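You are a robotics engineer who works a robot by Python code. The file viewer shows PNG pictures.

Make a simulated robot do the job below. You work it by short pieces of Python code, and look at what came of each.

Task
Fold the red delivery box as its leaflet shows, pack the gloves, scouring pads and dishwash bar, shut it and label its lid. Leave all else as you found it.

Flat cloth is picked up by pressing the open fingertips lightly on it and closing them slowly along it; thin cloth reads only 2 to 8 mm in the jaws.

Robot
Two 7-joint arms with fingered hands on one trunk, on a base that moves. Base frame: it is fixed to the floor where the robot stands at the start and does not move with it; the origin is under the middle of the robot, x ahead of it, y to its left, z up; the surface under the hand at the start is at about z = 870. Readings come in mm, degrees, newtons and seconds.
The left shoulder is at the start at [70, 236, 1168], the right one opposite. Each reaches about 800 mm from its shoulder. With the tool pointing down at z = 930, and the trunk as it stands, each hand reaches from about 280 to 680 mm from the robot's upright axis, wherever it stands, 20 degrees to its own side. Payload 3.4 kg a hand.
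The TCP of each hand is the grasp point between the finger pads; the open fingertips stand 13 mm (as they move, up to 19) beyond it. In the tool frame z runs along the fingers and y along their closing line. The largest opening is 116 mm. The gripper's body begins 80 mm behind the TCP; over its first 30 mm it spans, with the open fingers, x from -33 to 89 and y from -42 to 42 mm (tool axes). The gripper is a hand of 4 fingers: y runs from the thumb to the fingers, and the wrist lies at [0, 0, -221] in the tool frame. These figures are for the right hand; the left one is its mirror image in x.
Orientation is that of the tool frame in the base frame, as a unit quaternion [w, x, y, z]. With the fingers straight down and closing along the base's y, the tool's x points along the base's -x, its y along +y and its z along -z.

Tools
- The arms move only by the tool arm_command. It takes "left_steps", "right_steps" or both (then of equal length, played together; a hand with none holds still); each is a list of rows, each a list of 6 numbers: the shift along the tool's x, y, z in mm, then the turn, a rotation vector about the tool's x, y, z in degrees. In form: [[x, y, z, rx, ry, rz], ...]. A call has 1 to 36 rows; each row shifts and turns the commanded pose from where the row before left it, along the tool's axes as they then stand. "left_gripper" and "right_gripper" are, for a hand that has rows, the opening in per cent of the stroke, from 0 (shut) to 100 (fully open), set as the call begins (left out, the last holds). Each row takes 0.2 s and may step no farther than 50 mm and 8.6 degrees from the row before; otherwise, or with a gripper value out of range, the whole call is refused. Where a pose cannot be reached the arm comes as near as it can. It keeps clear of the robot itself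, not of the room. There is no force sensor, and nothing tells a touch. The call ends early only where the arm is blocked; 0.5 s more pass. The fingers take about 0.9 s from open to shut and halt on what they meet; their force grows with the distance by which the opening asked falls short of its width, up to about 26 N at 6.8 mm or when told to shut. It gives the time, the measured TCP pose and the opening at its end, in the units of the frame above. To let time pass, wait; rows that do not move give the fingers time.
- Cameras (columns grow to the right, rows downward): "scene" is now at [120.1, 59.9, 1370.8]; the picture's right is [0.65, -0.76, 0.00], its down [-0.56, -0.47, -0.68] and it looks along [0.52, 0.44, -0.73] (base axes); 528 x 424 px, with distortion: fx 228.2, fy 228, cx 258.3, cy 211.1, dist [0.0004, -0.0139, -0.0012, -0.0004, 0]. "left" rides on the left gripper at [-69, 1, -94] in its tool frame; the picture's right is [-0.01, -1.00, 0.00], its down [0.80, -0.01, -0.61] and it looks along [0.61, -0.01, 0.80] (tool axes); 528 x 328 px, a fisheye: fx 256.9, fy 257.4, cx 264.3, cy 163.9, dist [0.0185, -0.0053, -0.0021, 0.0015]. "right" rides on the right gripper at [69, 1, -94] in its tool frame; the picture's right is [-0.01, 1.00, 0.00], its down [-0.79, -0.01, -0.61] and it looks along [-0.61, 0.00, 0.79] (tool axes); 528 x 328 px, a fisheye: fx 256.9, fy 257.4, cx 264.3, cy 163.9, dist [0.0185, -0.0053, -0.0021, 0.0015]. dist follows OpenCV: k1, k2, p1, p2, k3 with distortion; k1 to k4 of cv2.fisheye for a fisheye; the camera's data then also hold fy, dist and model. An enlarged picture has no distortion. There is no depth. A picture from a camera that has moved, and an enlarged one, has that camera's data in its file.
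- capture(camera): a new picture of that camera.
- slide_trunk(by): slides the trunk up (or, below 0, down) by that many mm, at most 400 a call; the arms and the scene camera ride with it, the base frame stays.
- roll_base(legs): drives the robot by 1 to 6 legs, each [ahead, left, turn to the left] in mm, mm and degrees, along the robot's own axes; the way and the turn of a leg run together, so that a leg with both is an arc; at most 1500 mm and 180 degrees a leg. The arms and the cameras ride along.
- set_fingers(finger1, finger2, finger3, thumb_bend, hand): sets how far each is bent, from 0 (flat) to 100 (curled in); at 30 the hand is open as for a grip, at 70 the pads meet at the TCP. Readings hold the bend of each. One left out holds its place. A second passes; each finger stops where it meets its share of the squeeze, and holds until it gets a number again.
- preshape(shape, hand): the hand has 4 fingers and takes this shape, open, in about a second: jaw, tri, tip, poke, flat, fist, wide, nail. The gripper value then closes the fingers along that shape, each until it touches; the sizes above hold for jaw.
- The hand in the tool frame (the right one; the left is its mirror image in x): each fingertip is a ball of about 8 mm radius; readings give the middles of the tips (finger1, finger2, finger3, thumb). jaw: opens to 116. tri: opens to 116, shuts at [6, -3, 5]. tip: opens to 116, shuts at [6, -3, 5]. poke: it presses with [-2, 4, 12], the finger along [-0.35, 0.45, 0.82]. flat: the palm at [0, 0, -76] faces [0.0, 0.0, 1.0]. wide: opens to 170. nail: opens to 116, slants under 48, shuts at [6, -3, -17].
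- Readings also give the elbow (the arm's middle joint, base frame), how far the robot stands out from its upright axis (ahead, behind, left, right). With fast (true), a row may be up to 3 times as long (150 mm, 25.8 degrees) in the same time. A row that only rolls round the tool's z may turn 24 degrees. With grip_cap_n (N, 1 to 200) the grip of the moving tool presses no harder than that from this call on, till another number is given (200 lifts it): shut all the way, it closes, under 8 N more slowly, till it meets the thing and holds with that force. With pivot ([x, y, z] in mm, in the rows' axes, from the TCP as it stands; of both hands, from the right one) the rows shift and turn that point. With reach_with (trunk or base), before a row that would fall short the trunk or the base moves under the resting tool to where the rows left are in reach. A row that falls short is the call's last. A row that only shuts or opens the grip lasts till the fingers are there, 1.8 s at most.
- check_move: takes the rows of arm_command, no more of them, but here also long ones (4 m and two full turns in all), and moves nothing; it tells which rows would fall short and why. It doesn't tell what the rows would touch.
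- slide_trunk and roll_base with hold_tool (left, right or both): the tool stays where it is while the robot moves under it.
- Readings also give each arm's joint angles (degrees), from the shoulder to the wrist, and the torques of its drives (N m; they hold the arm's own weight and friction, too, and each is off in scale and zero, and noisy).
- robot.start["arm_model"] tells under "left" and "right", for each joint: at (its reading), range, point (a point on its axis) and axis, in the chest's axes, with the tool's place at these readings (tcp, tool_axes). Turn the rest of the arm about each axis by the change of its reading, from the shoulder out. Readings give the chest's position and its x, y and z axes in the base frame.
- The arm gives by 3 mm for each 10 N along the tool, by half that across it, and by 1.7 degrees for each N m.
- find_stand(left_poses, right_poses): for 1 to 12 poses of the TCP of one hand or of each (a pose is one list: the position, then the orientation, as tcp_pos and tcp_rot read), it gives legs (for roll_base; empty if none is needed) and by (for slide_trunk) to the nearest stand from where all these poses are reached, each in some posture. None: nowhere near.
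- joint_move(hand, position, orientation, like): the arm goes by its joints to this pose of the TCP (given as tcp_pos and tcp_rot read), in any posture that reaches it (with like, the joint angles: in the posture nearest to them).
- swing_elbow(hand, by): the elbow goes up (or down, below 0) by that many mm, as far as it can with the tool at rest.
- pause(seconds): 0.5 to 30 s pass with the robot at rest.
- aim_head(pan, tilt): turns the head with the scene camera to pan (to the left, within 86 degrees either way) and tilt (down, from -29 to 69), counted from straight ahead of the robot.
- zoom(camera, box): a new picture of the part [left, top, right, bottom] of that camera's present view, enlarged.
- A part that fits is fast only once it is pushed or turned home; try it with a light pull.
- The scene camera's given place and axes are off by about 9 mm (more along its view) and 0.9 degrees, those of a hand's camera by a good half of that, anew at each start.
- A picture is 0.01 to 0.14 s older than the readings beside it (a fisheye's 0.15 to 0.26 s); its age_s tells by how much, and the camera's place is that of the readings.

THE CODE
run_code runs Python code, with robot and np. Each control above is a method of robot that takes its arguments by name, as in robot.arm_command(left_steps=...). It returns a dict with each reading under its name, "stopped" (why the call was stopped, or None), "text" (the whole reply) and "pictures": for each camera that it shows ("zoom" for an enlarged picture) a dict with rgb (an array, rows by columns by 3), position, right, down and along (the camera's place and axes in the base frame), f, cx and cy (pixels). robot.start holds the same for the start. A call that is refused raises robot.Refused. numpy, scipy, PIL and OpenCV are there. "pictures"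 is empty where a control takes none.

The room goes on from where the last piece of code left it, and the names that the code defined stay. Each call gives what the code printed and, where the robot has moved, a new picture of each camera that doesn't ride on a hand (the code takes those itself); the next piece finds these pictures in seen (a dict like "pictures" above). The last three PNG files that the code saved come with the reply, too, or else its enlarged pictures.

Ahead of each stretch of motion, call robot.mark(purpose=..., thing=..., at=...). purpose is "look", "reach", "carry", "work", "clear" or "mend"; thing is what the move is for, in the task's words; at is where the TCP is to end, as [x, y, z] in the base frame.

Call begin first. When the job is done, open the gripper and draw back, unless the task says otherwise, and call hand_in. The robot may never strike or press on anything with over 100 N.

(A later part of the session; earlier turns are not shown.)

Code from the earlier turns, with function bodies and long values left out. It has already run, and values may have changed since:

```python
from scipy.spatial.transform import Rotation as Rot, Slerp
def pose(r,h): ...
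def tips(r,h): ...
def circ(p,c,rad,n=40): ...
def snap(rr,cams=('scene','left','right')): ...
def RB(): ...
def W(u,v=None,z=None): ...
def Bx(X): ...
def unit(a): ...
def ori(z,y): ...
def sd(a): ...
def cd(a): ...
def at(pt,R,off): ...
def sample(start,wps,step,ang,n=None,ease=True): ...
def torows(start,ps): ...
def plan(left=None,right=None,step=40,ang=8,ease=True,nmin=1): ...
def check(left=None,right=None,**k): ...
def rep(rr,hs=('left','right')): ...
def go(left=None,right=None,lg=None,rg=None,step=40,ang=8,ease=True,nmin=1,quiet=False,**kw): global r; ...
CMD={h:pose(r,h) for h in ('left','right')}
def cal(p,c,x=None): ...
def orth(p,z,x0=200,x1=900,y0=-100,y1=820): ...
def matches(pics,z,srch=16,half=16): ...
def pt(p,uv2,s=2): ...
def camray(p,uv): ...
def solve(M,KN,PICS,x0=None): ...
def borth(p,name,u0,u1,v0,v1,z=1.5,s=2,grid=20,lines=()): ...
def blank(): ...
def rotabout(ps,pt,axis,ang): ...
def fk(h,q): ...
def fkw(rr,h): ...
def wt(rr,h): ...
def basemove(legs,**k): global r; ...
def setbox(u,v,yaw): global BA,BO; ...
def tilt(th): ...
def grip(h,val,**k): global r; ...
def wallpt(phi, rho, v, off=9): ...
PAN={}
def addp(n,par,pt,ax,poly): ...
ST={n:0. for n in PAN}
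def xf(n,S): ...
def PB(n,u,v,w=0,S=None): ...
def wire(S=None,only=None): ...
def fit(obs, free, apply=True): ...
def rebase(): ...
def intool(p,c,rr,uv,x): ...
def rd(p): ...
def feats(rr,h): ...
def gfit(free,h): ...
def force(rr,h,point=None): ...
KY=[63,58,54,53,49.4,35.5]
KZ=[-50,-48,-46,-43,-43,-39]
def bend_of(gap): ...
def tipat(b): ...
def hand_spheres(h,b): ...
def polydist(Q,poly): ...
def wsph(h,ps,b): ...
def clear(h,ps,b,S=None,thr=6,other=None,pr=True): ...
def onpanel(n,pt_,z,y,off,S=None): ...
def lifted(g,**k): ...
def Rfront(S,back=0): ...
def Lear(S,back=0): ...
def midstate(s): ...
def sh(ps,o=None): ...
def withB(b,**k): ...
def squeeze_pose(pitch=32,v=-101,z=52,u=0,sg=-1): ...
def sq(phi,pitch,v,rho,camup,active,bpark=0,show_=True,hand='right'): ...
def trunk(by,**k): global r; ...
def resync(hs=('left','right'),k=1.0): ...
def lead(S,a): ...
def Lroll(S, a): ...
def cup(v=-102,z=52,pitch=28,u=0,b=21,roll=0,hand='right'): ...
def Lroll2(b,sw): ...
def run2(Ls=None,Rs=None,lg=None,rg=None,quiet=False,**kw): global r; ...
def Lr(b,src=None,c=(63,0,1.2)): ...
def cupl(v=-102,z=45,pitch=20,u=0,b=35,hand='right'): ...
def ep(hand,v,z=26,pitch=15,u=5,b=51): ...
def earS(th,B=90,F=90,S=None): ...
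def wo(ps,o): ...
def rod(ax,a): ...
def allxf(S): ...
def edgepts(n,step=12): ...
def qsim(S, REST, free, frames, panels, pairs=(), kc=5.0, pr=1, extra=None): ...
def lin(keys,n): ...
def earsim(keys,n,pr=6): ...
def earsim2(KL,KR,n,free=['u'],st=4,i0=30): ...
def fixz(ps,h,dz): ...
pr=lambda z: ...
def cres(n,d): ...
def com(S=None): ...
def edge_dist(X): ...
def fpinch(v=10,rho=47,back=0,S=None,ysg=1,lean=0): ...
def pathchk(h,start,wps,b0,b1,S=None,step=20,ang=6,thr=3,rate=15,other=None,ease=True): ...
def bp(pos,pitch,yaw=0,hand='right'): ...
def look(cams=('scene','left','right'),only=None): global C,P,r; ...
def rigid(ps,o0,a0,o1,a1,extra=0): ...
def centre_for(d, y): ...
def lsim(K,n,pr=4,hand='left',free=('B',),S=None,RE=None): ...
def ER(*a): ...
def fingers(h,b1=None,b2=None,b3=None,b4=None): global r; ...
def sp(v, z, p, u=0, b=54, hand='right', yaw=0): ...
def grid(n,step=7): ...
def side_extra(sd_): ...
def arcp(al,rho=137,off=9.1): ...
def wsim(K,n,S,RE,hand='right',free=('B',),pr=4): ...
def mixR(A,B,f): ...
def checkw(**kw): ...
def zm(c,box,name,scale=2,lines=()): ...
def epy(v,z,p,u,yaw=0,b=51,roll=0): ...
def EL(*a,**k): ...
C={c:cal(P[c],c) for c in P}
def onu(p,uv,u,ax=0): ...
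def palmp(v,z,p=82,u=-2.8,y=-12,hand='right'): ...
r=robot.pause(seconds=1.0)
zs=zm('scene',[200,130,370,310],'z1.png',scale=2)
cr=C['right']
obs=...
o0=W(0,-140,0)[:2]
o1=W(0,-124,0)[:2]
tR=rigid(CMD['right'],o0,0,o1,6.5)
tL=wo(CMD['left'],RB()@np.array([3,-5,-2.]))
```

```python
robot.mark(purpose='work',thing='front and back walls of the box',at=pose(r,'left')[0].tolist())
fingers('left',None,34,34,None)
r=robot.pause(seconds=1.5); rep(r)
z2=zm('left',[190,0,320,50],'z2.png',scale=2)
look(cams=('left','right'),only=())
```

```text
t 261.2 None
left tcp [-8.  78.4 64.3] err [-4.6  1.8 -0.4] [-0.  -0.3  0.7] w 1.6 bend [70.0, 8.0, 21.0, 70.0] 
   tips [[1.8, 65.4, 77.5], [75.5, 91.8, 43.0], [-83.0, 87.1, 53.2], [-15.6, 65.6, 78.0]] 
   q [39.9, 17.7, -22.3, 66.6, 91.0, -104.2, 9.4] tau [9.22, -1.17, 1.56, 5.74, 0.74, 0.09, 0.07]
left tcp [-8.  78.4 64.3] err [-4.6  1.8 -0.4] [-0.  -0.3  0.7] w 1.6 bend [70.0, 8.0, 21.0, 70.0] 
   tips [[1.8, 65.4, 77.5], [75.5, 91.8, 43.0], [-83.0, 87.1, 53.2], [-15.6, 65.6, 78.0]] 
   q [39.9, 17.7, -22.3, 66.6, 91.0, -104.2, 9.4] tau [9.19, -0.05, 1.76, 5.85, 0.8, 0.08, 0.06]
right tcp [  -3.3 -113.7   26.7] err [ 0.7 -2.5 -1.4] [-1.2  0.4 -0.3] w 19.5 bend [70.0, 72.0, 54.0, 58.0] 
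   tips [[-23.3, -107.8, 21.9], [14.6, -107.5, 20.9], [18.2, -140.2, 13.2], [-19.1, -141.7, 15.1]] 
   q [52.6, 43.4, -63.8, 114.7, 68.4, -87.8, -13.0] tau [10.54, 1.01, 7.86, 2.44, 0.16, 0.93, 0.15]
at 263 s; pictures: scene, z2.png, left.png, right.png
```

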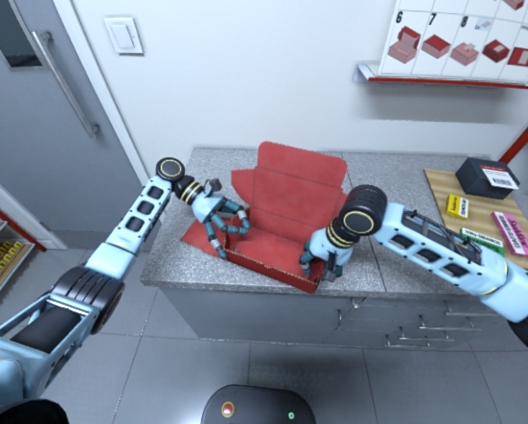

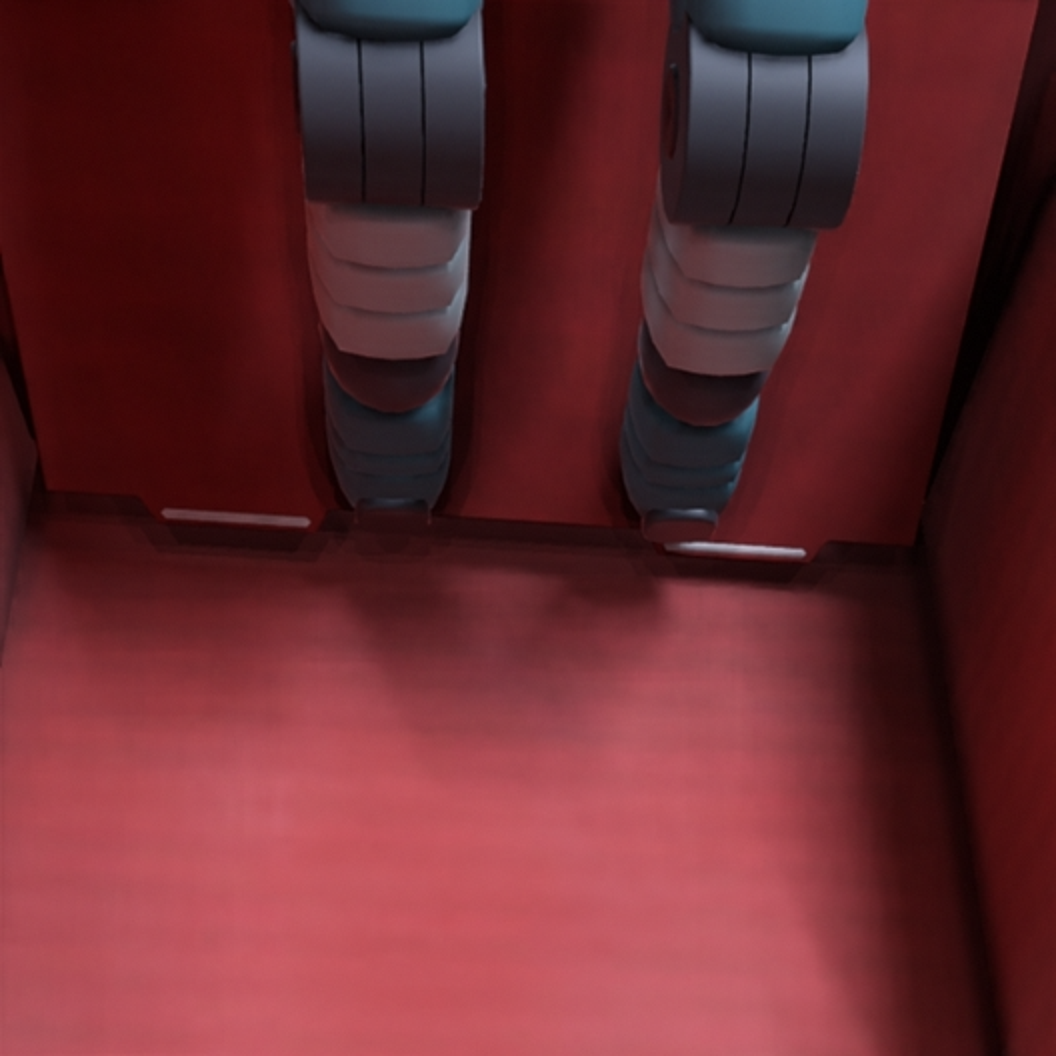

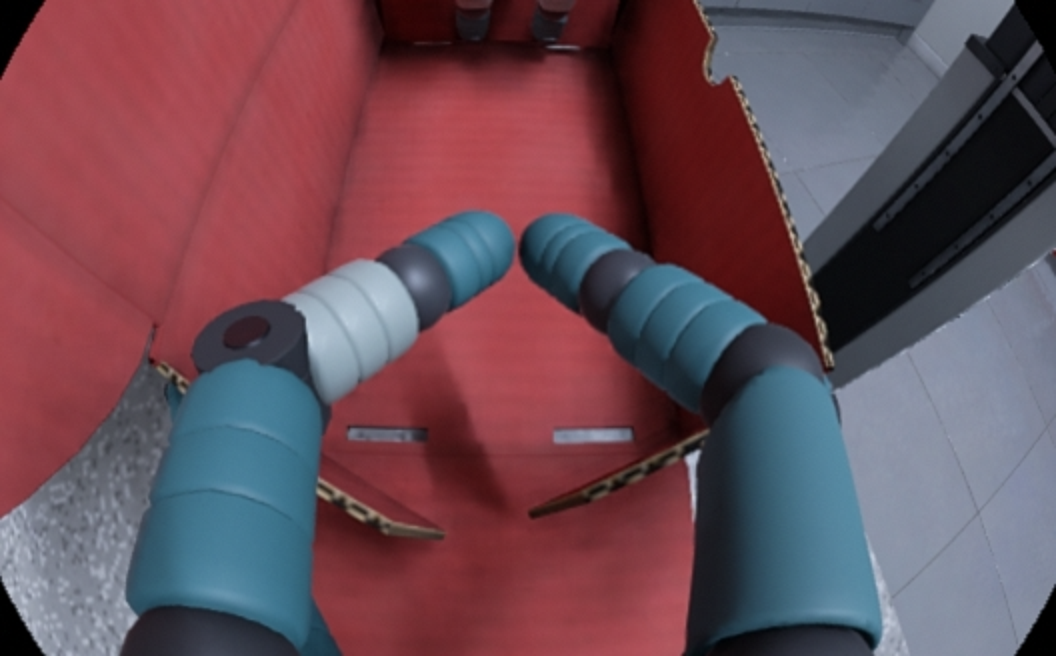

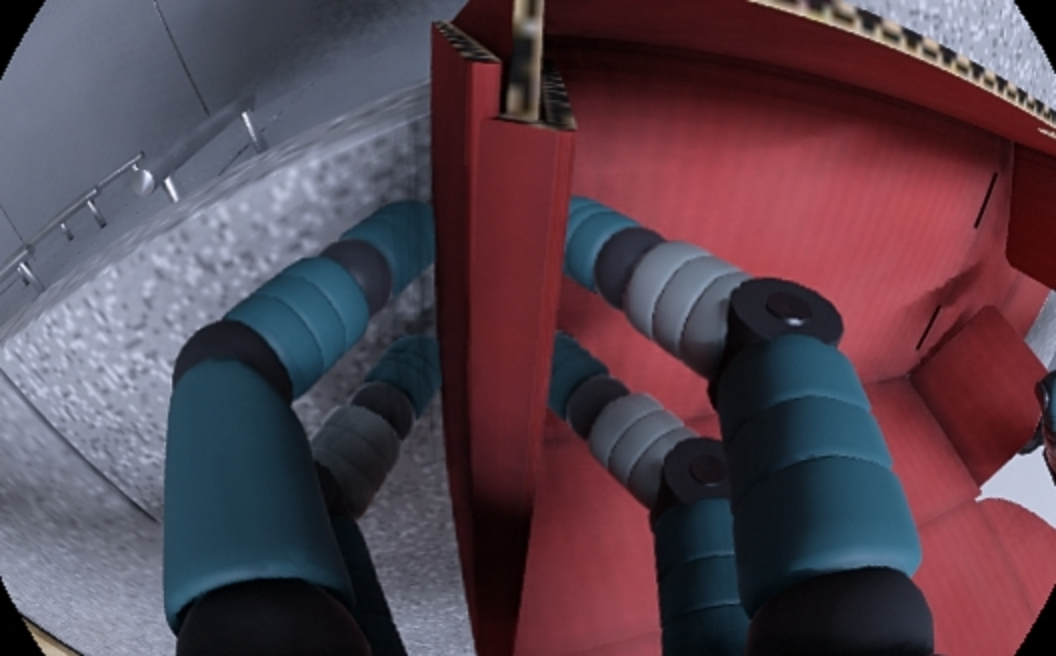

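```python
robot.mark(purpose='work',thing='front and back walls of the box',at=pose(r,'left')[0].tolist())
fingers('right',69,70,52,55); rep(r,['left'])
r=robot.pause(seconds=2); rep(r)
z2=zm('left',[190,0,320,50],'z2.png',scale=2)
look(cams=('left','right'),only=())
```

```text
t 264.1 None
right tcp [  -2.5 -114.3   25.9] err [ 1.4 -3.  -2.2] [-1.3  0.1 -0.4] w 19.0 bend [71.0, 71.0, 53.0, 58.0] 
   tips [[-22.2, -110.5, 22.6], [16.0, -105.8, 20.6], [19.0, -140.8, 12.5], [-18.2, -143.4, 14.1]] 
   q [52.5, 43.6, -63.8, 114.9, 68.2, -87.8, -12.9] tau [10.84, -0.03, 8.11, 3.35, 0.25, 1.73, 0.0]
left tcp [-7.7 79.  64.4] err [-4.3  2.4 -0.3] [ 0.2 -0.3  0.9] w 1.6 bend [70.0, 13.0, 29.0, 70.0] 
   tips [[2.1, 66.0, 77.5], [71.4, 89.7, 41.3], [-76.3, 84.7, 51.3], [-15.3, 66.1, 78.0]] 
   q [39.9, 17.8, -22.2, 66.7, 91.0, -104.1, 9.4] tau [8.49, -1.49, 0.96, 6.31, 0.88, 0.1, 0.08]
left tcp [-7.8 79.2 64.4] err [-4.4  2.6 -0.3] [ 0.4 -0.3  0.8] w 1.6 bend [70.0, 13.0, 29.0, 70.0] 
   tips [[2.0, 66.1, 77.5], [71.4, 89.4, 40.2], [-76.4, 85.0, 51.2], [-15.4, 66.3, 78.0]] 
   q [39.9, 17.8, -22.2, 66.7, 91.0, -104.1, 9.4] tau [8.39, -2.1, 0.95, 6.06, 0.9, 0.16, 0.04]
right tcp [  -2.7 -114.2   25.9] err [ 1.2 -2.9 -2.2] [-1.3  0.  -0.3] w 19.8 bend [71.0, 71.0, 54.0, 58.0] 
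   tips [[-22.3, -108.7, 22.5], [15.7, -105.7, 20.7], [18.8, -140.8, 12.5], [-18.3, -143.3, 14.1]] 
   q [52.5, 43.6, -63.9, 115.0, 68.1, -87.7, -12.9] tau [11.22, -0.45, 8.31, 3.24, 0.28, 1.65, 0.04]
at 266 s; pictures: scene, z2.png, left.png, right.png
```

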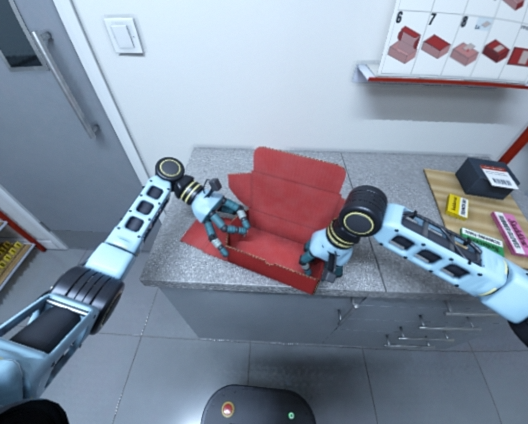

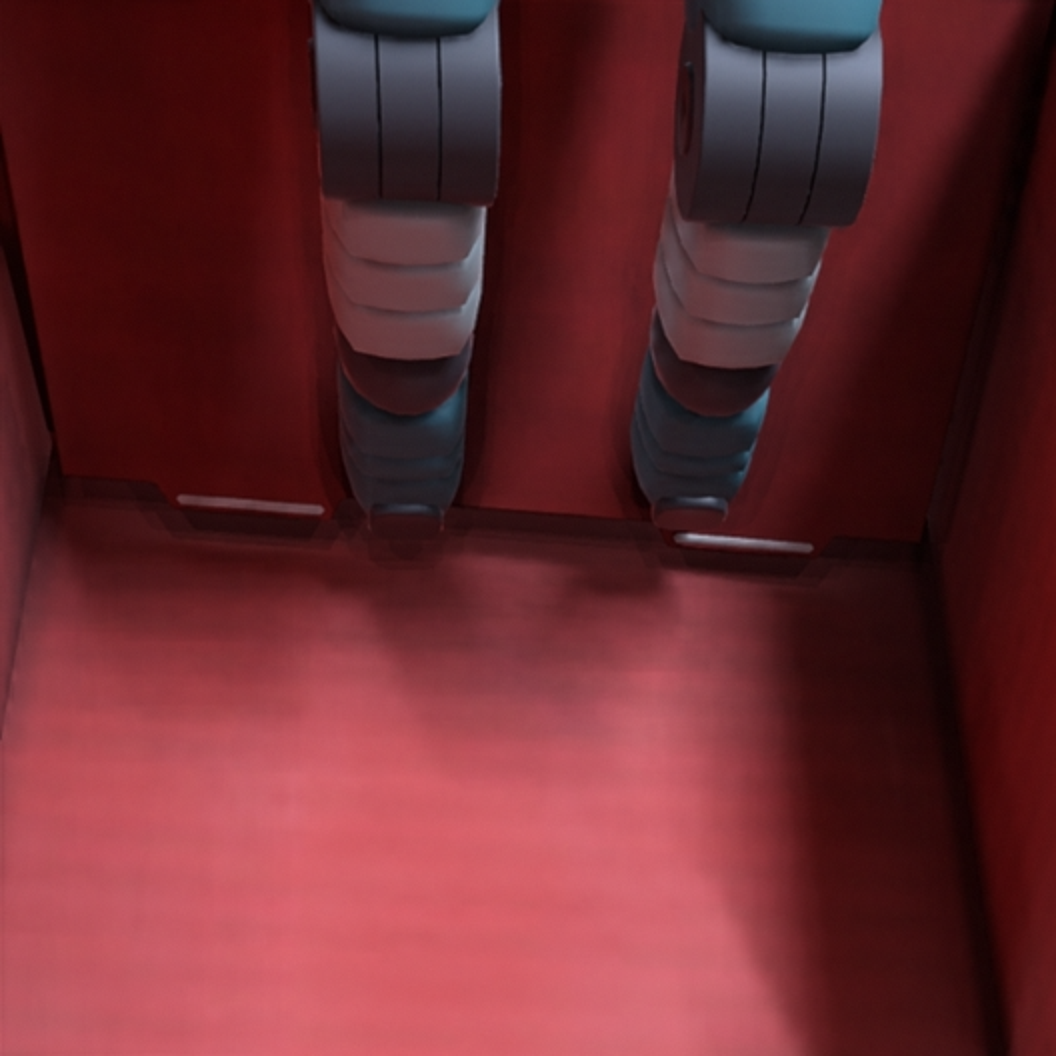

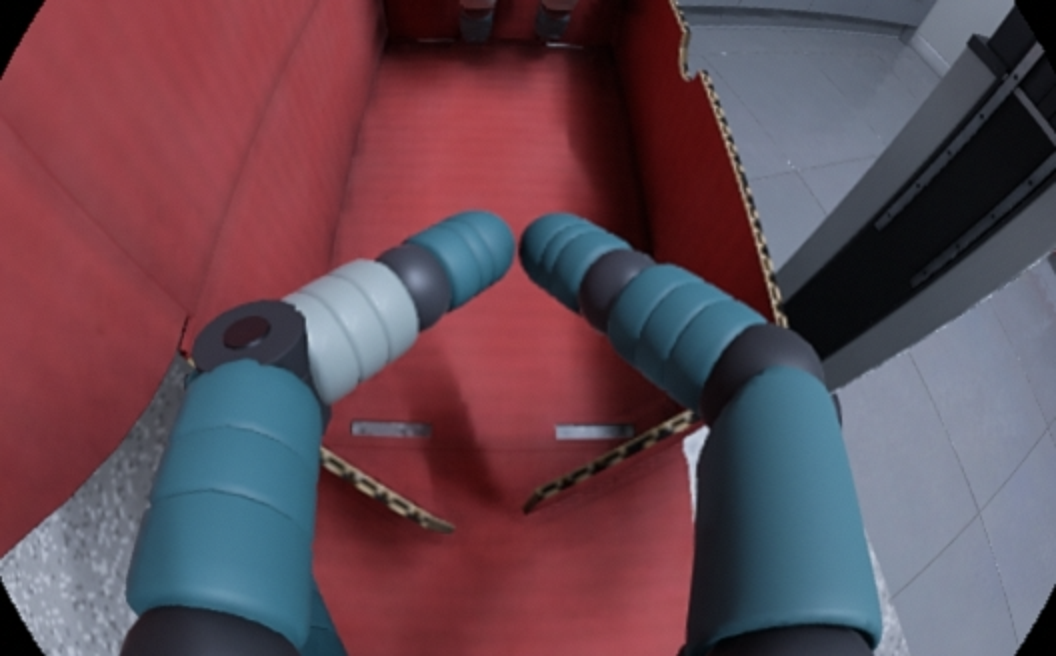

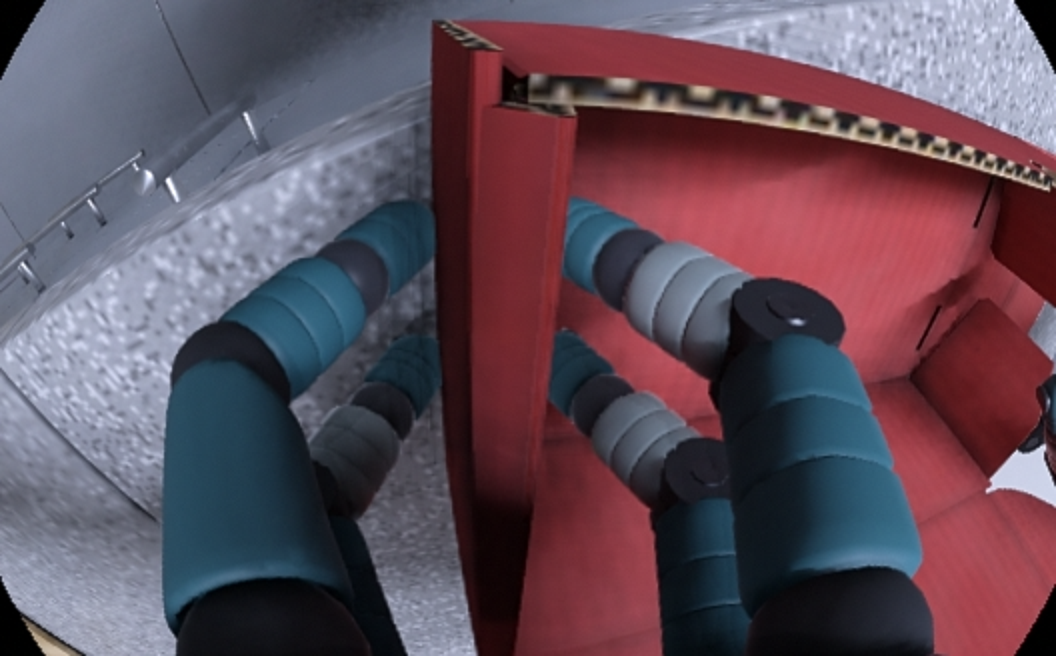

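```python
robot.mark(purpose='work',thing='right inner wall of the box',at=pose(r,'right')[0].tolist())
fingers('right',74,74,70,70); print(force(r,'right'))
r=robot.pause(seconds=1.5); rep(r); print(force(r,'right'), r['right_fingertips'])
z2=zm('left',[190,0,320,50],'z2.png',scale=2)
look(cams=('left','right'),only=())
```

```text
t 267.0 None
right tcp [  -4.3 -114.5   25.6] err [-0.3 -3.2 -2.5] [-1.3  0.3 -0. ] w 10.9 bend [72.0, 72.0, 58.0, 66.0] 
   tips [[-23.4, -111.6, 24.7], [13.9, -106.7, 23.8], [17.1, -135.2, 13.3], [-20.5, -134.7, 13.9]] 
   q [52.5, 43.6, -63.9, 115.0, 68.2, -87.9, -13.0] tau [12.59, -1.51, 9.2, 3.02, -0.11, 2.27, 0.09]
[1.5 9.  2.4]
left tcp [-6.5 79.8 64. ] err [-3.1  3.3 -0.7] [ 0.4 -0.4  1.4] w 1.6 bend [70.0, 11.0, 31.0, 70.0] 
   tips [[3.4, 66.9, 77.1], [73.1, 91.4, 42.3], [-73.7, 84.0, 50.3], [-14.0, 66.8, 77.6]] 
   q [39.6, 18.1, -22.0, 67.2, 90.9, -103.7, 9.8] tau [8.1, -4.03, -0.27, 6.59, 1.28, -0.27, -0.09]
right tcp [  -4.2 -114.4   25.5] err [-0.3 -3.1 -2.6] [-1.4  0.2 -0. ] w 9.1 bend [73.0, 74.0, 58.0, 66.0] 
   tips [[-24.2, -113.4, 24.8], [14.4, -110.2, 25.7], [17.2, -135.1, 13.3], [-20.5, -134.6, 13.8]] 
   q [52.6, 43.6, -64.0, 115.0, 68.1, -88.0, -12.8] tau [12.1, -1.08, 9.27, 3.24, 0.02, 2.29, 0.03]
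[0.9 9.  2.5] [[19.7, 3.0, 1.5], [-19.0, 2.1, 0.1], [-19.1, -24.9, 7.2], [18.3, -20.2, 7.9]]
at 269 s; pictures: scene, z2.png, left.png, right.png
```

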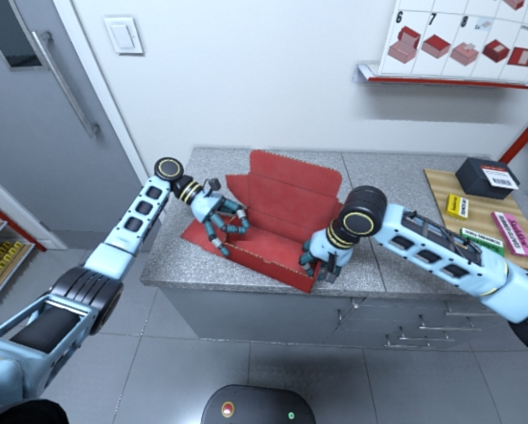

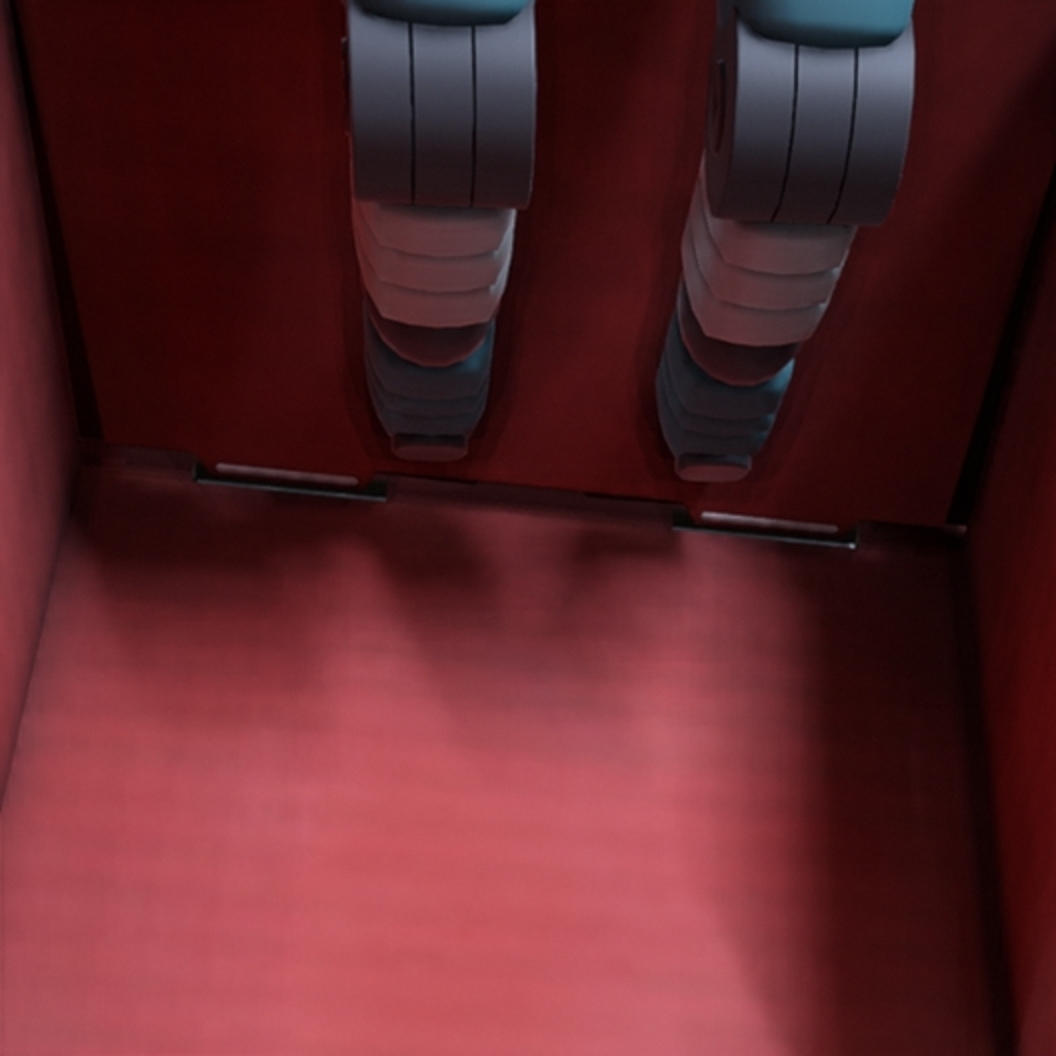

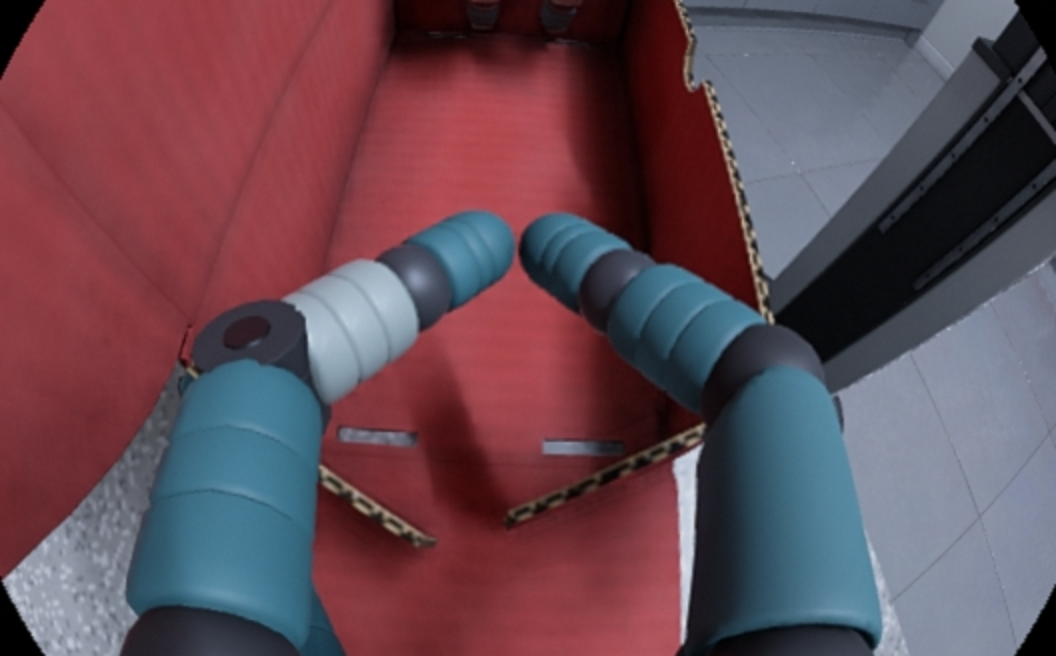

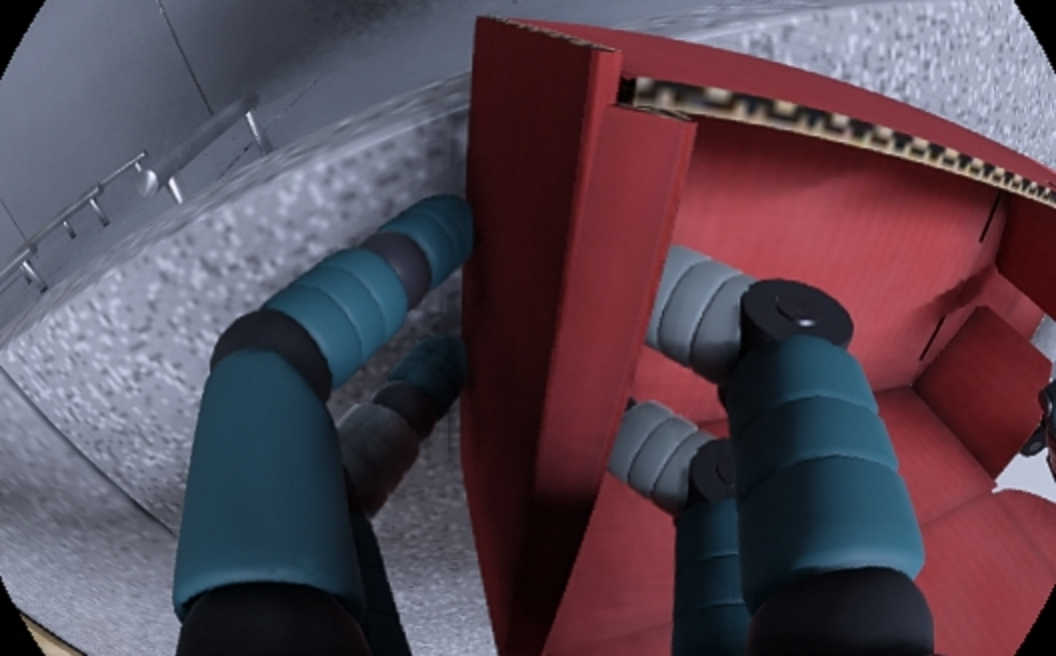

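```python
zs=zm('scene',[200,130,370,310],'z1.png',scale=2)
zr=zm('right',[280,10,370,90],'z2.png',scale=2)
```

```text
at 269 s; pictures: z1.png, z2.png
```

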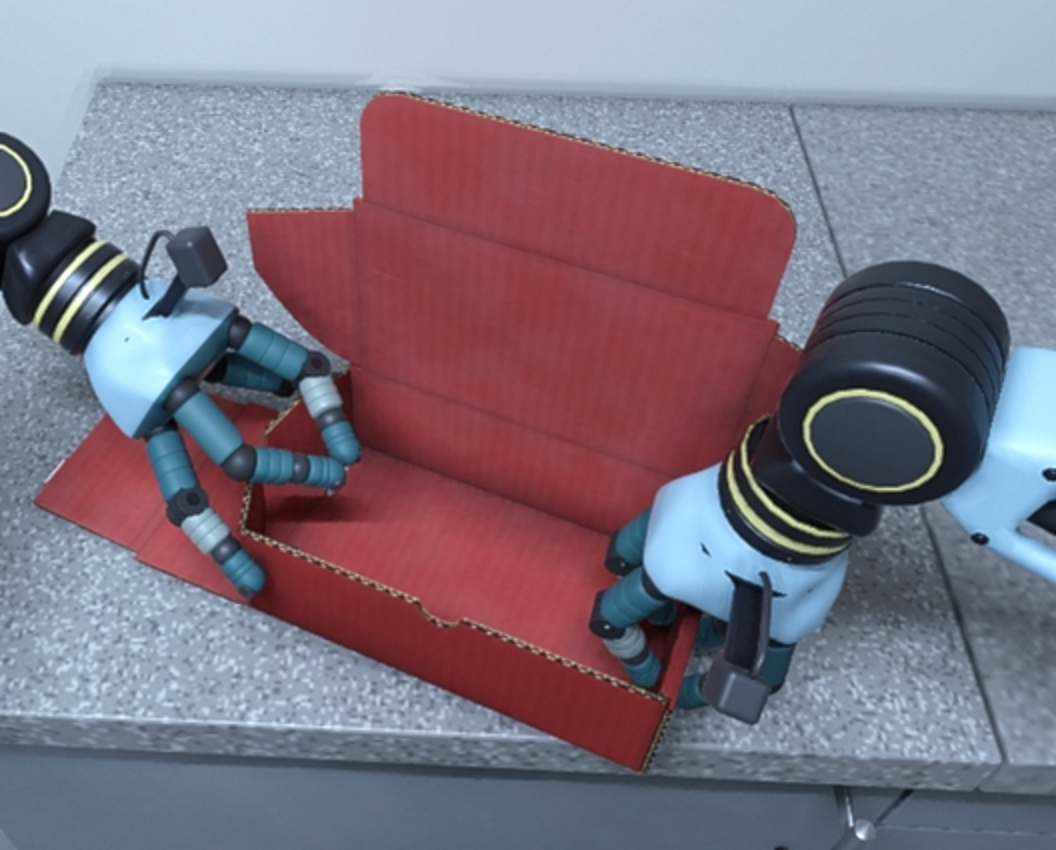

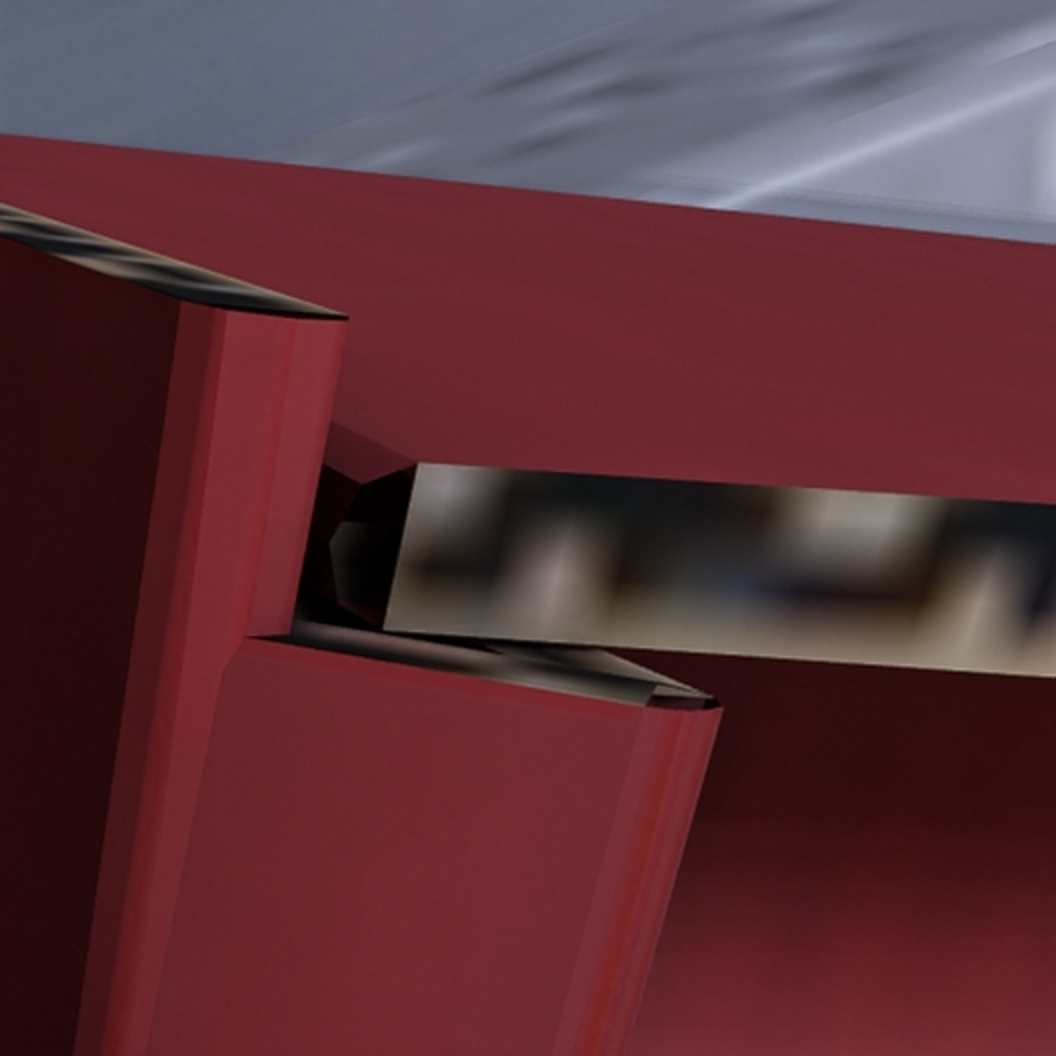

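```python
ST.update(v=-12,yaw=0,u=0,F=91,B=89,sR=58,oR=90,lid=0)
cr=C['right']; cl=C['left']
obs=[(zs,(243,532),2,'F',-135,110),(zs,(666,700),2,'F',-135,-110),(zs,(645,772),2,'base',-63,-113),(zs,(356,199),2,'lid',259,102),(zs,(247,211),2,'fL',229,164),(zs,(35,500),2,'iL',-58,263),(zs,(136,558),2,'oL',-64,185.5),(zs,(420,602),2,'F',-135,11),(zs,(462,622),2,'F',-135,-11),(zs,(777,323),2,'lid',259,-102),
     (zr,(270,310),2,'oR',-64,-185.5),(zr,(400,548),2,'F',-135,-110),(cr,(490,18),2,'oR',-64,-113),(cl,(338,434),2,'base',46,106.2),(cl,(624,448),2,'base',-46,106.2),(cl,(510,521),2,'eFL',-118,169),(cl,(432,545),2,'eBL',118,169)]
fit(obs,['u','v','yaw','B','F','lid','oR','eFL','eBL','roll','z'])
ST['iR']=180-ST['sR']; ST['z']=0; ST['roll']=0
for z0 in (74.7,78.2): print(z0,[onu(zr,uv,z0,2).round(1).tolist() for uv in ((245,640),(650,704),(680,708),(590,1056))])
rebase(); rep(r)
print(onu(zr,(680,708),78.5,2), onu(zr,(590,1056),78.5,2))
```

```text
{'u': -0.9, 'v': -14.4, 'yaw': 0.2, 'B': 92.5, 'F': 92.3, 'lid': -5.0, 'oR': 91.4, 'eFL': 66.0, 'eBL': 59.5, 'roll': -0.5, 'z': -0.5} res [1.2 0.3 0.9 0.8 1.9 3.  0.8 0.4 1.2 1.2 0.6 1.9 2.5 2.  2.4 0.1 0.2]
74.7 [[-59.1, -125.0, 74.7], [-58.4, -117.2, 74.7], [-58.4, -116.6, 74.7], [-52.1, -116.5, 74.7]]
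78.2 [[-59.7, -126.4, 78.2], [-59.1, -119.3, 78.2], [-59.1, -118.7, 78.2], [-53.3, -118.6, 78.2]]
box [344.7 432.6] -14.1 counter edge u at v=-230,0,230: [-1.5, -92.3, -183.1]
left tcp [-5.3 94.3 64. ] err [-3.1  3.3 -0.7] [ 0.3 -0.4  1.4] w 1.6 bend [70.0, 11.0, 31.0, 70.0] 
   tips [[4.6, 81.3, 77.1], [74.3, 105.5, 42.3], [-72.5, 98.8, 50.3], [-12.8, 81.3, 77.6]] 
   q [39.6, 18.1, -22.0, 67.2, 90.9, -103.7, 9.8] tau [8.1, -4.03, -0.27, 6.59, 1.28, -0.27, -0.09]
right tcp [ -3.8 -99.9  25.5] err [-0.3 -3.1 -2.6] [-1.4  0.2 -0. ] w 9.1 bend [73.0, 74.0, 58.0, 66.0] 
   tips [[-23.7, -98.9, 24.8], [14.9, -95.8, 25.7], [17.6, -120.7, 13.3], [-20.1, -120.0, 13.8]] 
   q [52.6, 43.6, -64.0, 115.0, 68.1, -88.0, -12.8] tau [12.1, -1.08, 9.27, 3.24, 0.02, 2.29, 0.03]
[ -58.69247556 -104.18898059   78.5       ] [ -52.94601522 -104.11974428   78.5       ]
at 269 s; pictures: none, as the robot has not moved
```

```python
KY0,KZ0=list(KY),list(KZ)
BB=[0,15,30,48,54,70,76,80,84,88]; TY=[95,81,66,40,31,8,0.6,-6,-11,-16]; TZ=[-14,-1,5,5,5,5,-4,-9,-14,-19]
KY=KY0+[KY0[-1]-0.5,KY0[-1]-1,KY0[-1]-1.5,KY0[-1]-2.5]; KZ=KZ0+[KZ0[-1]]*4
print(KY,KZ)
def presspose(h,u,v,z,yaw,p,roll=0,tip=None):
    # hand h comes from its own side and presses with the back upper fingertip
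    sg=1 if h=='right' else -1
    zt=np.array([0,sg*cd(p),-sd(p)]); x=np.array([-sg*1.,0,0]); y=np.cross(zt,x)
    R=RB()@Rot.from_euler('z',-sg*yaw,degrees=True).as_matrix()@np.stack([x,y,zt],1)@Rot.from_euler('z',roll,degrees=True).as_matrix()
    return at([u,v,z],R,[-19*sg,8,5] if tip is None else tip)
oth=('right',pose(r,'right'),r['right_bend'])
for yaw in (0,15,30,45):
  for p in (45,55,65):
    q=presspose('left',-50,-106,83,yaw,p)
    o=clear('left',q,[70]*4,thr=14,other=oth,pr=False)
    print(yaw,p,{a+'/'+b:v for (a,b),v in o.items() if not(a=='tip2' and b in('sR','iR','oR'))and v<(14 if b=='otherhand' else 3)})
```

```text
[63, 58, 54, 53, 49.4, 35.5, 35.0, 34.5, 34.0, 33.0] [-50, -48, -46, -43, -43, -39, -39, -39, -39, -39]
0 45 {'tip3/F': 1.0, 'fin3/F': -0.2, 'tip3/iR': 2.0, 'fin1/otherhand': 6.2, 'fin2/otherhand': 0.5, 'prox2/otherhand': 2.0, 'tip3/otherhand': 11.5, 'fin3/otherhand': 4.2}
0 55 {'tip3/F': 1.0, 'fin3/F': 0.7, 'fin1/otherhand': -0.3, 'prox1/otherhand': 8.7, 'fin2/otherhand': 3.3, 'prox2/otherhand': 1.4, 'tip3/otherhand': 10.4, 'fin3/otherhand': 4.7}
0 65 {'tip3/F': 1.4, 'fin3/F': 2.4, 'fin1/otherhand': -7.9, 'prox1/otherhand': -0.8, 'fin2/otherhand': -3.1, 'prox2/otherhand': 2.4, 'tip3/otherhand': 9.4, 'fin3/otherhand': 5.2, 'body/otherhand': 13.0}
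15 45 {'tip3/F': -1.9, 'fin3/F': -7.0, 'tip3/sR': 2.7, 'tip3/iR': 1.6, 'fin1/otherhand': -3.5, 'prox1/otherhand': 8.8, 'fin2/otherhand': 3.6, 'prox2/otherhand': 6.5, 'fin3/otherhand': 11.3}
15 55 {'tip3/F': -2.4, 'fin3/F': -4.0, 'fin1/otherhand': -10.1, 'prox1/otherhand': -0.6, 'fin2/otherhand': 3.9, 'prox2/otherhand': 4.3, 'tip3/otherhand': 13.6, 'fin3/otherhand': 11.5}
15 65 {'tip3/F': -2.1, 'fin3/F': -1.4, 'fin1/otherhand': -17.5, 'prox1/otherhand': -10.2, 'fin2/otherhand': -3.6, 'prox2/otherhand': 2.3, 'tip3/otherhand': 13.0, 'fin3/otherhand': 11.5}
30 45 {'tip3/F': -4.6, 'fin3/F': -9.4, 'tip3/sR': 1.7, 'tip3/iR': 0.4, 'fin1/otherhand': -13.2, 'prox1/otherhand': -1.0, 'fin2/otherhand': 6.5, 'prox2/otherhand': 10.7}
30 55 {'tip3/F': -5.5, 'fin3/F': -6.3, 'tip3/sR': 2.3, 'tip3/iR': 1.9, 'fin1/otherhand': -19.1, 'prox1/otherhand': -10.2, 'fin2/otherhand': 4.5, 'prox2/otherhand': 6.4}
30 65 {'tip3/F': -4.9, 'fin3/F': -2.7, 'fin1/otherhand': -25.1, 'prox1/otherhand': -18.5, 'fin2/otherhand': -3.5, 'prox2/otherhand': 2.3}
45 45 {'tip3/F': -7.0, 'fin3/F': -6.7, 'tip3/eFR': 2.9, 'tip3/sR': 0.2, 'tip3/iR': -1.3, 'fin1/otherhand': -22.0, 'prox1/otherhand': -11.1, 'fin2/otherhand': 6.9, 'prox2/otherhand': 12.5}
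45 55 {'tip3/F': -8.0, 'fin3/F': -4.4, 'tip3/sR': 0.3, 'tip3/iR': -0.1, 'fin1/otherhand': -24.8, 'prox1/otherhand': -19.0, 'fin2/otherhand': 4.8, 'prox2/otherhand': 8.3}
45 65 {'tip3/F': -6.0, 'fin3/F': -1.3, 'tip3/sR': 0.8, 'tip3/iR': 0.8, 'fin1/otherhand': -17.3, 'prox1/otherhand': -18.1, 'fin2/otherhand': -2.8, 'prox2/otherhand': 2.5}
at 269 s; pictures: none, as the robot has not moved
```

```python
from scipy.optimize import differential_evolution
import time
N2,C2,R2=wsph('right',pose(r,'right'),[73,74,60,63]); C2b=Bx(C2)
XF={n:xf(n,ST) for n in ('F','B','lid','iR','oR','sR','fR')}
SG=[(1,1),(-1,1),(-1,-1),(1,-1)]
def mk(x,k,h='left'):
    yaw,p,roll,u,b1,b2,b3,b4=x; b=[b1,b2,b3,b4]; m=1 if h=='right' else -1
    tip=np.array([19*SG[k][0]*m,SG[k][1]*np.interp(b[k],BB,TY),np.interp(b[k],BB,TZ)])
    return presspose(h,u,106*m,83,yaw,p,roll,tip),b
def ev(x,k,det=False):
    q,b=mk(x,k); N,Cc,Rr=wsph('left',q,b); Cb=Bx(Cc)
    d1=(np.linalg.norm(Cb[:,None]-C2b,axis=-1)-R2).min(1)-Rr
    own=np.array([n=='tip%d'%(k+1) for n in N]); own[13*k+1]=True
    d2=np.full(len(N),99.)
    for n,(R_,t_) in XF.items():
        d=polydist((Cb-t_)@R_,PAN[n]['poly'])-Rr-1.1
        if n in('iR','oR','sR','F'): d=np.where(own,99,d)
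        d2=np.minimum(d2,d)
    d3=Cb[:,2]-Rr
    # moments of a 1 N upward force on the fingertip about knuckle, base and spread axis
    f=q[1].T@np.array([0,0,1.]); T=np.array([0,SG[k][1]*np.interp(b[k],BB,TY),np.interp(b[k],BB,TZ)]); K=np.array([0,SG[k][1]*np.interp(b[k],BB,KY),np.interp(b[k],BB,KZ)]); B_=np.array([0,SG[k][1]*29,-80.])
    mk_=abs(np.cross(T-K,f)[0]); mb=np.cross(T-B_,f); lev=max(mk_*1.5,abs(mb[0]),np.hypot(mb[1],mb[2]))
    c=min(d1.min(),d2.min()+3,d3.min())
    if det: return round(d1.min(),1),N[d1.argmin()],round(d2.min(),1),N[d2.argmin()],round(lev)
    return -min(c,12)+0.12*lev
t0=time.time()
for k in range(4):
    s=differential_evolution(ev,[(-20,80),(5,80),(-120,120),(-53,-46),(0,88),(0,88),(0,88),(0,88)],args=(k,),maxiter=25,popsize=8,seed=1,polish=False,tol=0)
    print(k+1,s.x.round(0),round(s.fun,1),ev(s.x,k,True),round(time.time()-t0))
```

```text
1 [ -14.   67. -106.  -51.   20.   61.   57.   48.] -7.9 (np.float64(12.1), 'fin1', np.float64(9.8), 'fin1', 35) 2
2 [ 53.  65.  75. -51.  32.  35.   7.   9.] -7.6 (np.float64(12.2), 'fin2', np.float64(9.2), 'fin2', 37) 4
3 [  7.  33.  19. -53.  16.  13.   5.   1.] -8.9 (np.float64(12.1), 'fin3', np.float64(9.1), 'fin3', 26) 7
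4 [ 61.  65. -89. -52.  59.  29.  18.  28.] -7.0 (np.float64(11.7), 'fin4', np.float64(9.8), 'fin4', 39) 9
at 269 s; pictures: none, as the robot has not moved
```

```python
def ev2(x,det=False):
    yaw,p,roll,b3,bu,b4=x; xx=[yaw,p,roll,-50,bu,bu,b3,b4]; k=2
    q,b=mk(xx,k); best=99; info=[]
    for off in ((0,0,0),(0,0,14),(0,30,20),(0,70,22)):
        N,Cc,Rr=wsph('left',wo(q,RB()@np.array(off,float)),b); Cb=Bx(Cc)
        d1=(np.linalg.norm(Cb[:,None]-C2b,axis=-1)-R2).min(1)-Rr
        own=np.array([n in('tip3','fin3') for n in N]); d1=np.where(own,d1+8,d1)
        best=min(best,d1.min()); info.append((round(float(d1.min()),1),N[d1.argmin()],N2[(np.linalg.norm(Cb[d1.argmin()]-C2b,axis=-1)-R2).argmin()]))
    e=ev(xx,k,True)
    if det: return info,e
    return -min(best,22,e[2]+12)+0.15*e[4]+0.03*abs(roll)+0.02*abs(yaw)
for seed,bu in ((1,(66,72)),(2,(0,30)),(3,(80,88))):
    s=differential_evolution(ev2,[(-20,60),(10,70),(-60,60),(3,30),bu,(0,72)],maxiter=25,popsize=8,seed=seed,polish=False,tol=0)
    print(s.x.round(0),round(s.fun,1),ev2(s.x,True))
```

```text
[-12.  41.  33.   6.  69.   7.] -9.7 ([(16.6, 'prox3', 'body'), (16.6, 'fin3', 'body'), (17.3, 'tip3', 'prox1'), (36.1, 'tip2', 'cam')], (np.float64(9.9), 'fin3', np.float64(9.1), 'fin3', 38))
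[14. 35. 22. 11. 23.  0.] -11.8 ([(18.8, 'prox3', 'cam'), (17.1, 'fin3', 'body'), (17.3, 'tip3', 'prox1'), (27.0, 'tip2', 'wrist')], (np.float64(11.4), 'fin3', np.float64(9.3), 'fin3', 29))
[-20.  60.  58.  12.  81.  41.] -8.9 ([(17.1, 'prox3', 'cam'), (17.2, 'fin3', 'body'), (17.3, 'tip3', 'prox1'), (44.0, 'tip3', 'prox1')], (np.float64(12.3), 'fin3', np.float64(9.3), 'fin3', 40))
at 269 s; pictures: none, as the robot has not moved
```

```python
def ev3(x,det=False):
    yaw,p,roll,b2=x; xx=[yaw,p,roll,-50,70,b2,6,70]; k=2
    q,b=mk(xx,k); best=99; info=[]
    for off in ((0,0,0),(0,0,14),(0,30,20),(0,70,22)):
        N,Cc,Rr=wsph('left',wo(q,RB()@np.array(off,float)),b); Cb=Bx(Cc)
        d1=(np.linalg.norm(Cb[:,None]-C2b,axis=-1)-R2).min(1)-Rr
        own=np.array([n in('tip3','fin3') for n in N]); d1=np.where(own,d1+8,d1)
        best=min(best,d1.min()); info.append((round(float(d1.min()),1),N[d1.argmin()],N2[(np.linalg.norm(Cb[d1.argmin()]-C2b,axis=-1)-R2).argmin()]))
    e=ev(xx,k,True)
    if det: return info,e
    return -min(best,22,e[2]+12)+0.15*e[4]+0.02*abs(roll)+0.02*abs(yaw)
s=differential_evolution(ev3,[(-25,60),(10,70),(-60,70),(0,10)],maxiter=25,popsize=8,seed=1,polish=False,tol=0)
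print(s.x.round(0),round(s.fun,1),ev3(s.x,True))
for cand in (list(s.x[:3])+[-50,70,6,6,70],[14,35,22,-50,12,12,12,12],[10,35,22,-50,12,12,12,12],[14,40,25,-50,15,15,15,15]):
    q,b=mk(cand,2); print(np.round(cand),ev(cand,2,True),Bx(q[0]).round(0),(RB().T@q[1]).round(2).tolist())
    print(robot.find_stand(left_poses=[list(q[0])+list(Rot.from_matrix(q[1]).as_quat()[[3,0,1,2]])])['text'])
```

```text
[-12.  42.  33.   7.] -10.1 ([(16.7, 'prox3', 'cam'), (16.7, 'fin3', 'body'), (17.3, 'tip3', 'prox1'), (44.0, 'tip3', 'prox1')], (np.float64(10.1), 'fin3', np.float64(9.1), 'fin3', 38))
[-12.  42.  33. -50.  70.   6.   6.  70.] (np.float64(10.1), 'fin3', np.float64(9.1), 'fin3', 38) [-124. -141.  125.] [[0.74, -0.65, -0.15], [-0.53, -0.43, -0.73], [0.41, 0.62, -0.67]]
legs: []
by: 0.0
[ 14  35  22 -50  12  12  12  12] (np.float64(11.3), 'fin3', np.float64(9.3), 'fin3', 30) [ -87. -160.  139.] [[0.95, -0.23, 0.2], [0.02, -0.61, -0.79], [0.31, 0.76, -0.57]]
legs: []
by: 0.0
[ 10  35  22 -50  12  12  12  12] (np.float64(10.4), 'fin3', np.float64(9.4), 'fin3', 30) [ -91. -157.  139.] [[0.95, -0.28, 0.14], [-0.05, -0.59, -0.81], [0.31, 0.76, -0.57]]
legs: []
by: 0.0
[ 14  40  25 -50  15  15  15  15] (np.float64(11.3), 'fin3', np.float64(9.7), 'fin3', 31) [ -90. -160.  132.] [[0.95, -0.27, 0.19], [-0.04, -0.67, -0.74], [0.32, 0.69, -0.64]]
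legs: []
by: 0.0
at 269 s; pictures: scene
```

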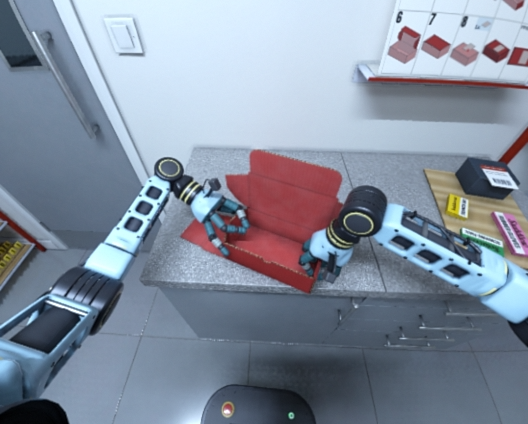

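```python
bL=[70,4,6,70]
def PRL(u,v,z,yaw=-12,p=42,roll=33,tip=None): return presspose('left',u,v,z,yaw,p,roll,[19,-np.interp(6,BB,TY),np.interp(6,BB,TZ)] if tip is None else tip)
c0=CMD['left']; fin=PRL(-50,-106,86.5)
def mixo(Ra,Rb,t): return Slerp([0,1],Rot.from_matrix([Ra,Rb]))(t).as_matrix()
w1=wo(c0,RB()@np.array([3,32,3.]))
w2=(W(-35,134,92),c0[1])
w3=(W(-85,105,135),mixo(c0[1],fin[1],0.12))
w4=(W(-125,-10,160),mixo(c0[1],fin[1],0.65))
w5=wo(fin,RB()@np.array([0,55,22.]))
w6=wo(fin,RB()@np.array([0,0,13.]))
WL=[w1,w2,w3,w4,w5,w6]
oth=('right',pose(r,'right'),[73,74,60,63])
pathchk('left',wo(c0,RB()@np.array([-3,1,-1])),[wo(w,RB()@np.array([-3,1,-1])) for w in WL],bL,bL,thr=10,other=oth,step=30,ang=8)
o=check(left=WL,step=30,ang=8)
```

```text
left 26 rows {'fin2/B': (8.1, 0.5), 'fin2/eBL': (8.1, 0.5), 'fin3/otherhand': (8.9, 24.0)}
26 rows: every row is in reach
left fingertips at the last pose, as now bent (base frame): [[170.0, 333.0, 1005.0], [140.0, 292.0, 1072.0], [246.0, 326.0, 975.0], [182.0, 336.0, 995.0]]
at 269 s; pictures: scene
```

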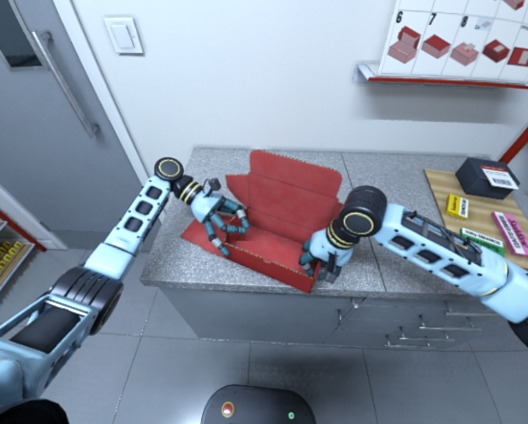

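```python
robot.mark(purpose='reach',thing='top of the right side wall',at=fin[0].tolist())
fingers('left',None,4,6,None); rep(r,['right']); print(force(r,'right'), r['left_fingertips'])
z2=zm('left',[190,0,320,50],'z2.png',scale=2)
look(cams=('left','right'))
```

```text
t 269.9 None
left tcp [-6.2 91.4 64.2] err [-4.   0.4 -0.5] [-0.2 -0.3  0.5] w 1.6 bend [70.0, 2.0, 5.0, 70.0] 
   tips [[3.5, 78.4, 77.4], [81.9, 106.2, 44.7], [-94.9, 108.3, 59.0], [-13.9, 78.7, 77.9]] 
   q [39.7, 17.6, -22.3, 66.7, 91.0, -104.0, 9.5] tau [9.25, 1.7, 2.45, 5.84, 0.55, 0.04, 0.06]
right tcp [ -3.6 -97.5  26.3] err [-0.1 -0.7 -1.8] [-1.1  0.1  0.1] w 7.7 bend [73.0, 74.0, 62.0, 66.0] 
   tips [[-23.5, -96.5, 25.5], [15.1, -93.4, 26.6], [17.8, -112.1, 16.4], [-21.8, -117.2, 15.7]] 
   q [52.6, 43.3, -63.9, 114.9, 68.1, -87.7, -13.0] tau [10.87, 1.7, 7.49, 1.9, -0.01, 0.26, 0.15]
[0.1 0.1 0.9] [[-18.4, 8.7, 4.8], [17.8, 89.3, -8.6], [18.9, -88.1, -7.9], [-17.5, -8.7, 5.2]]
at 270 s; pictures: scene, z2.png, left.png, right.png
```

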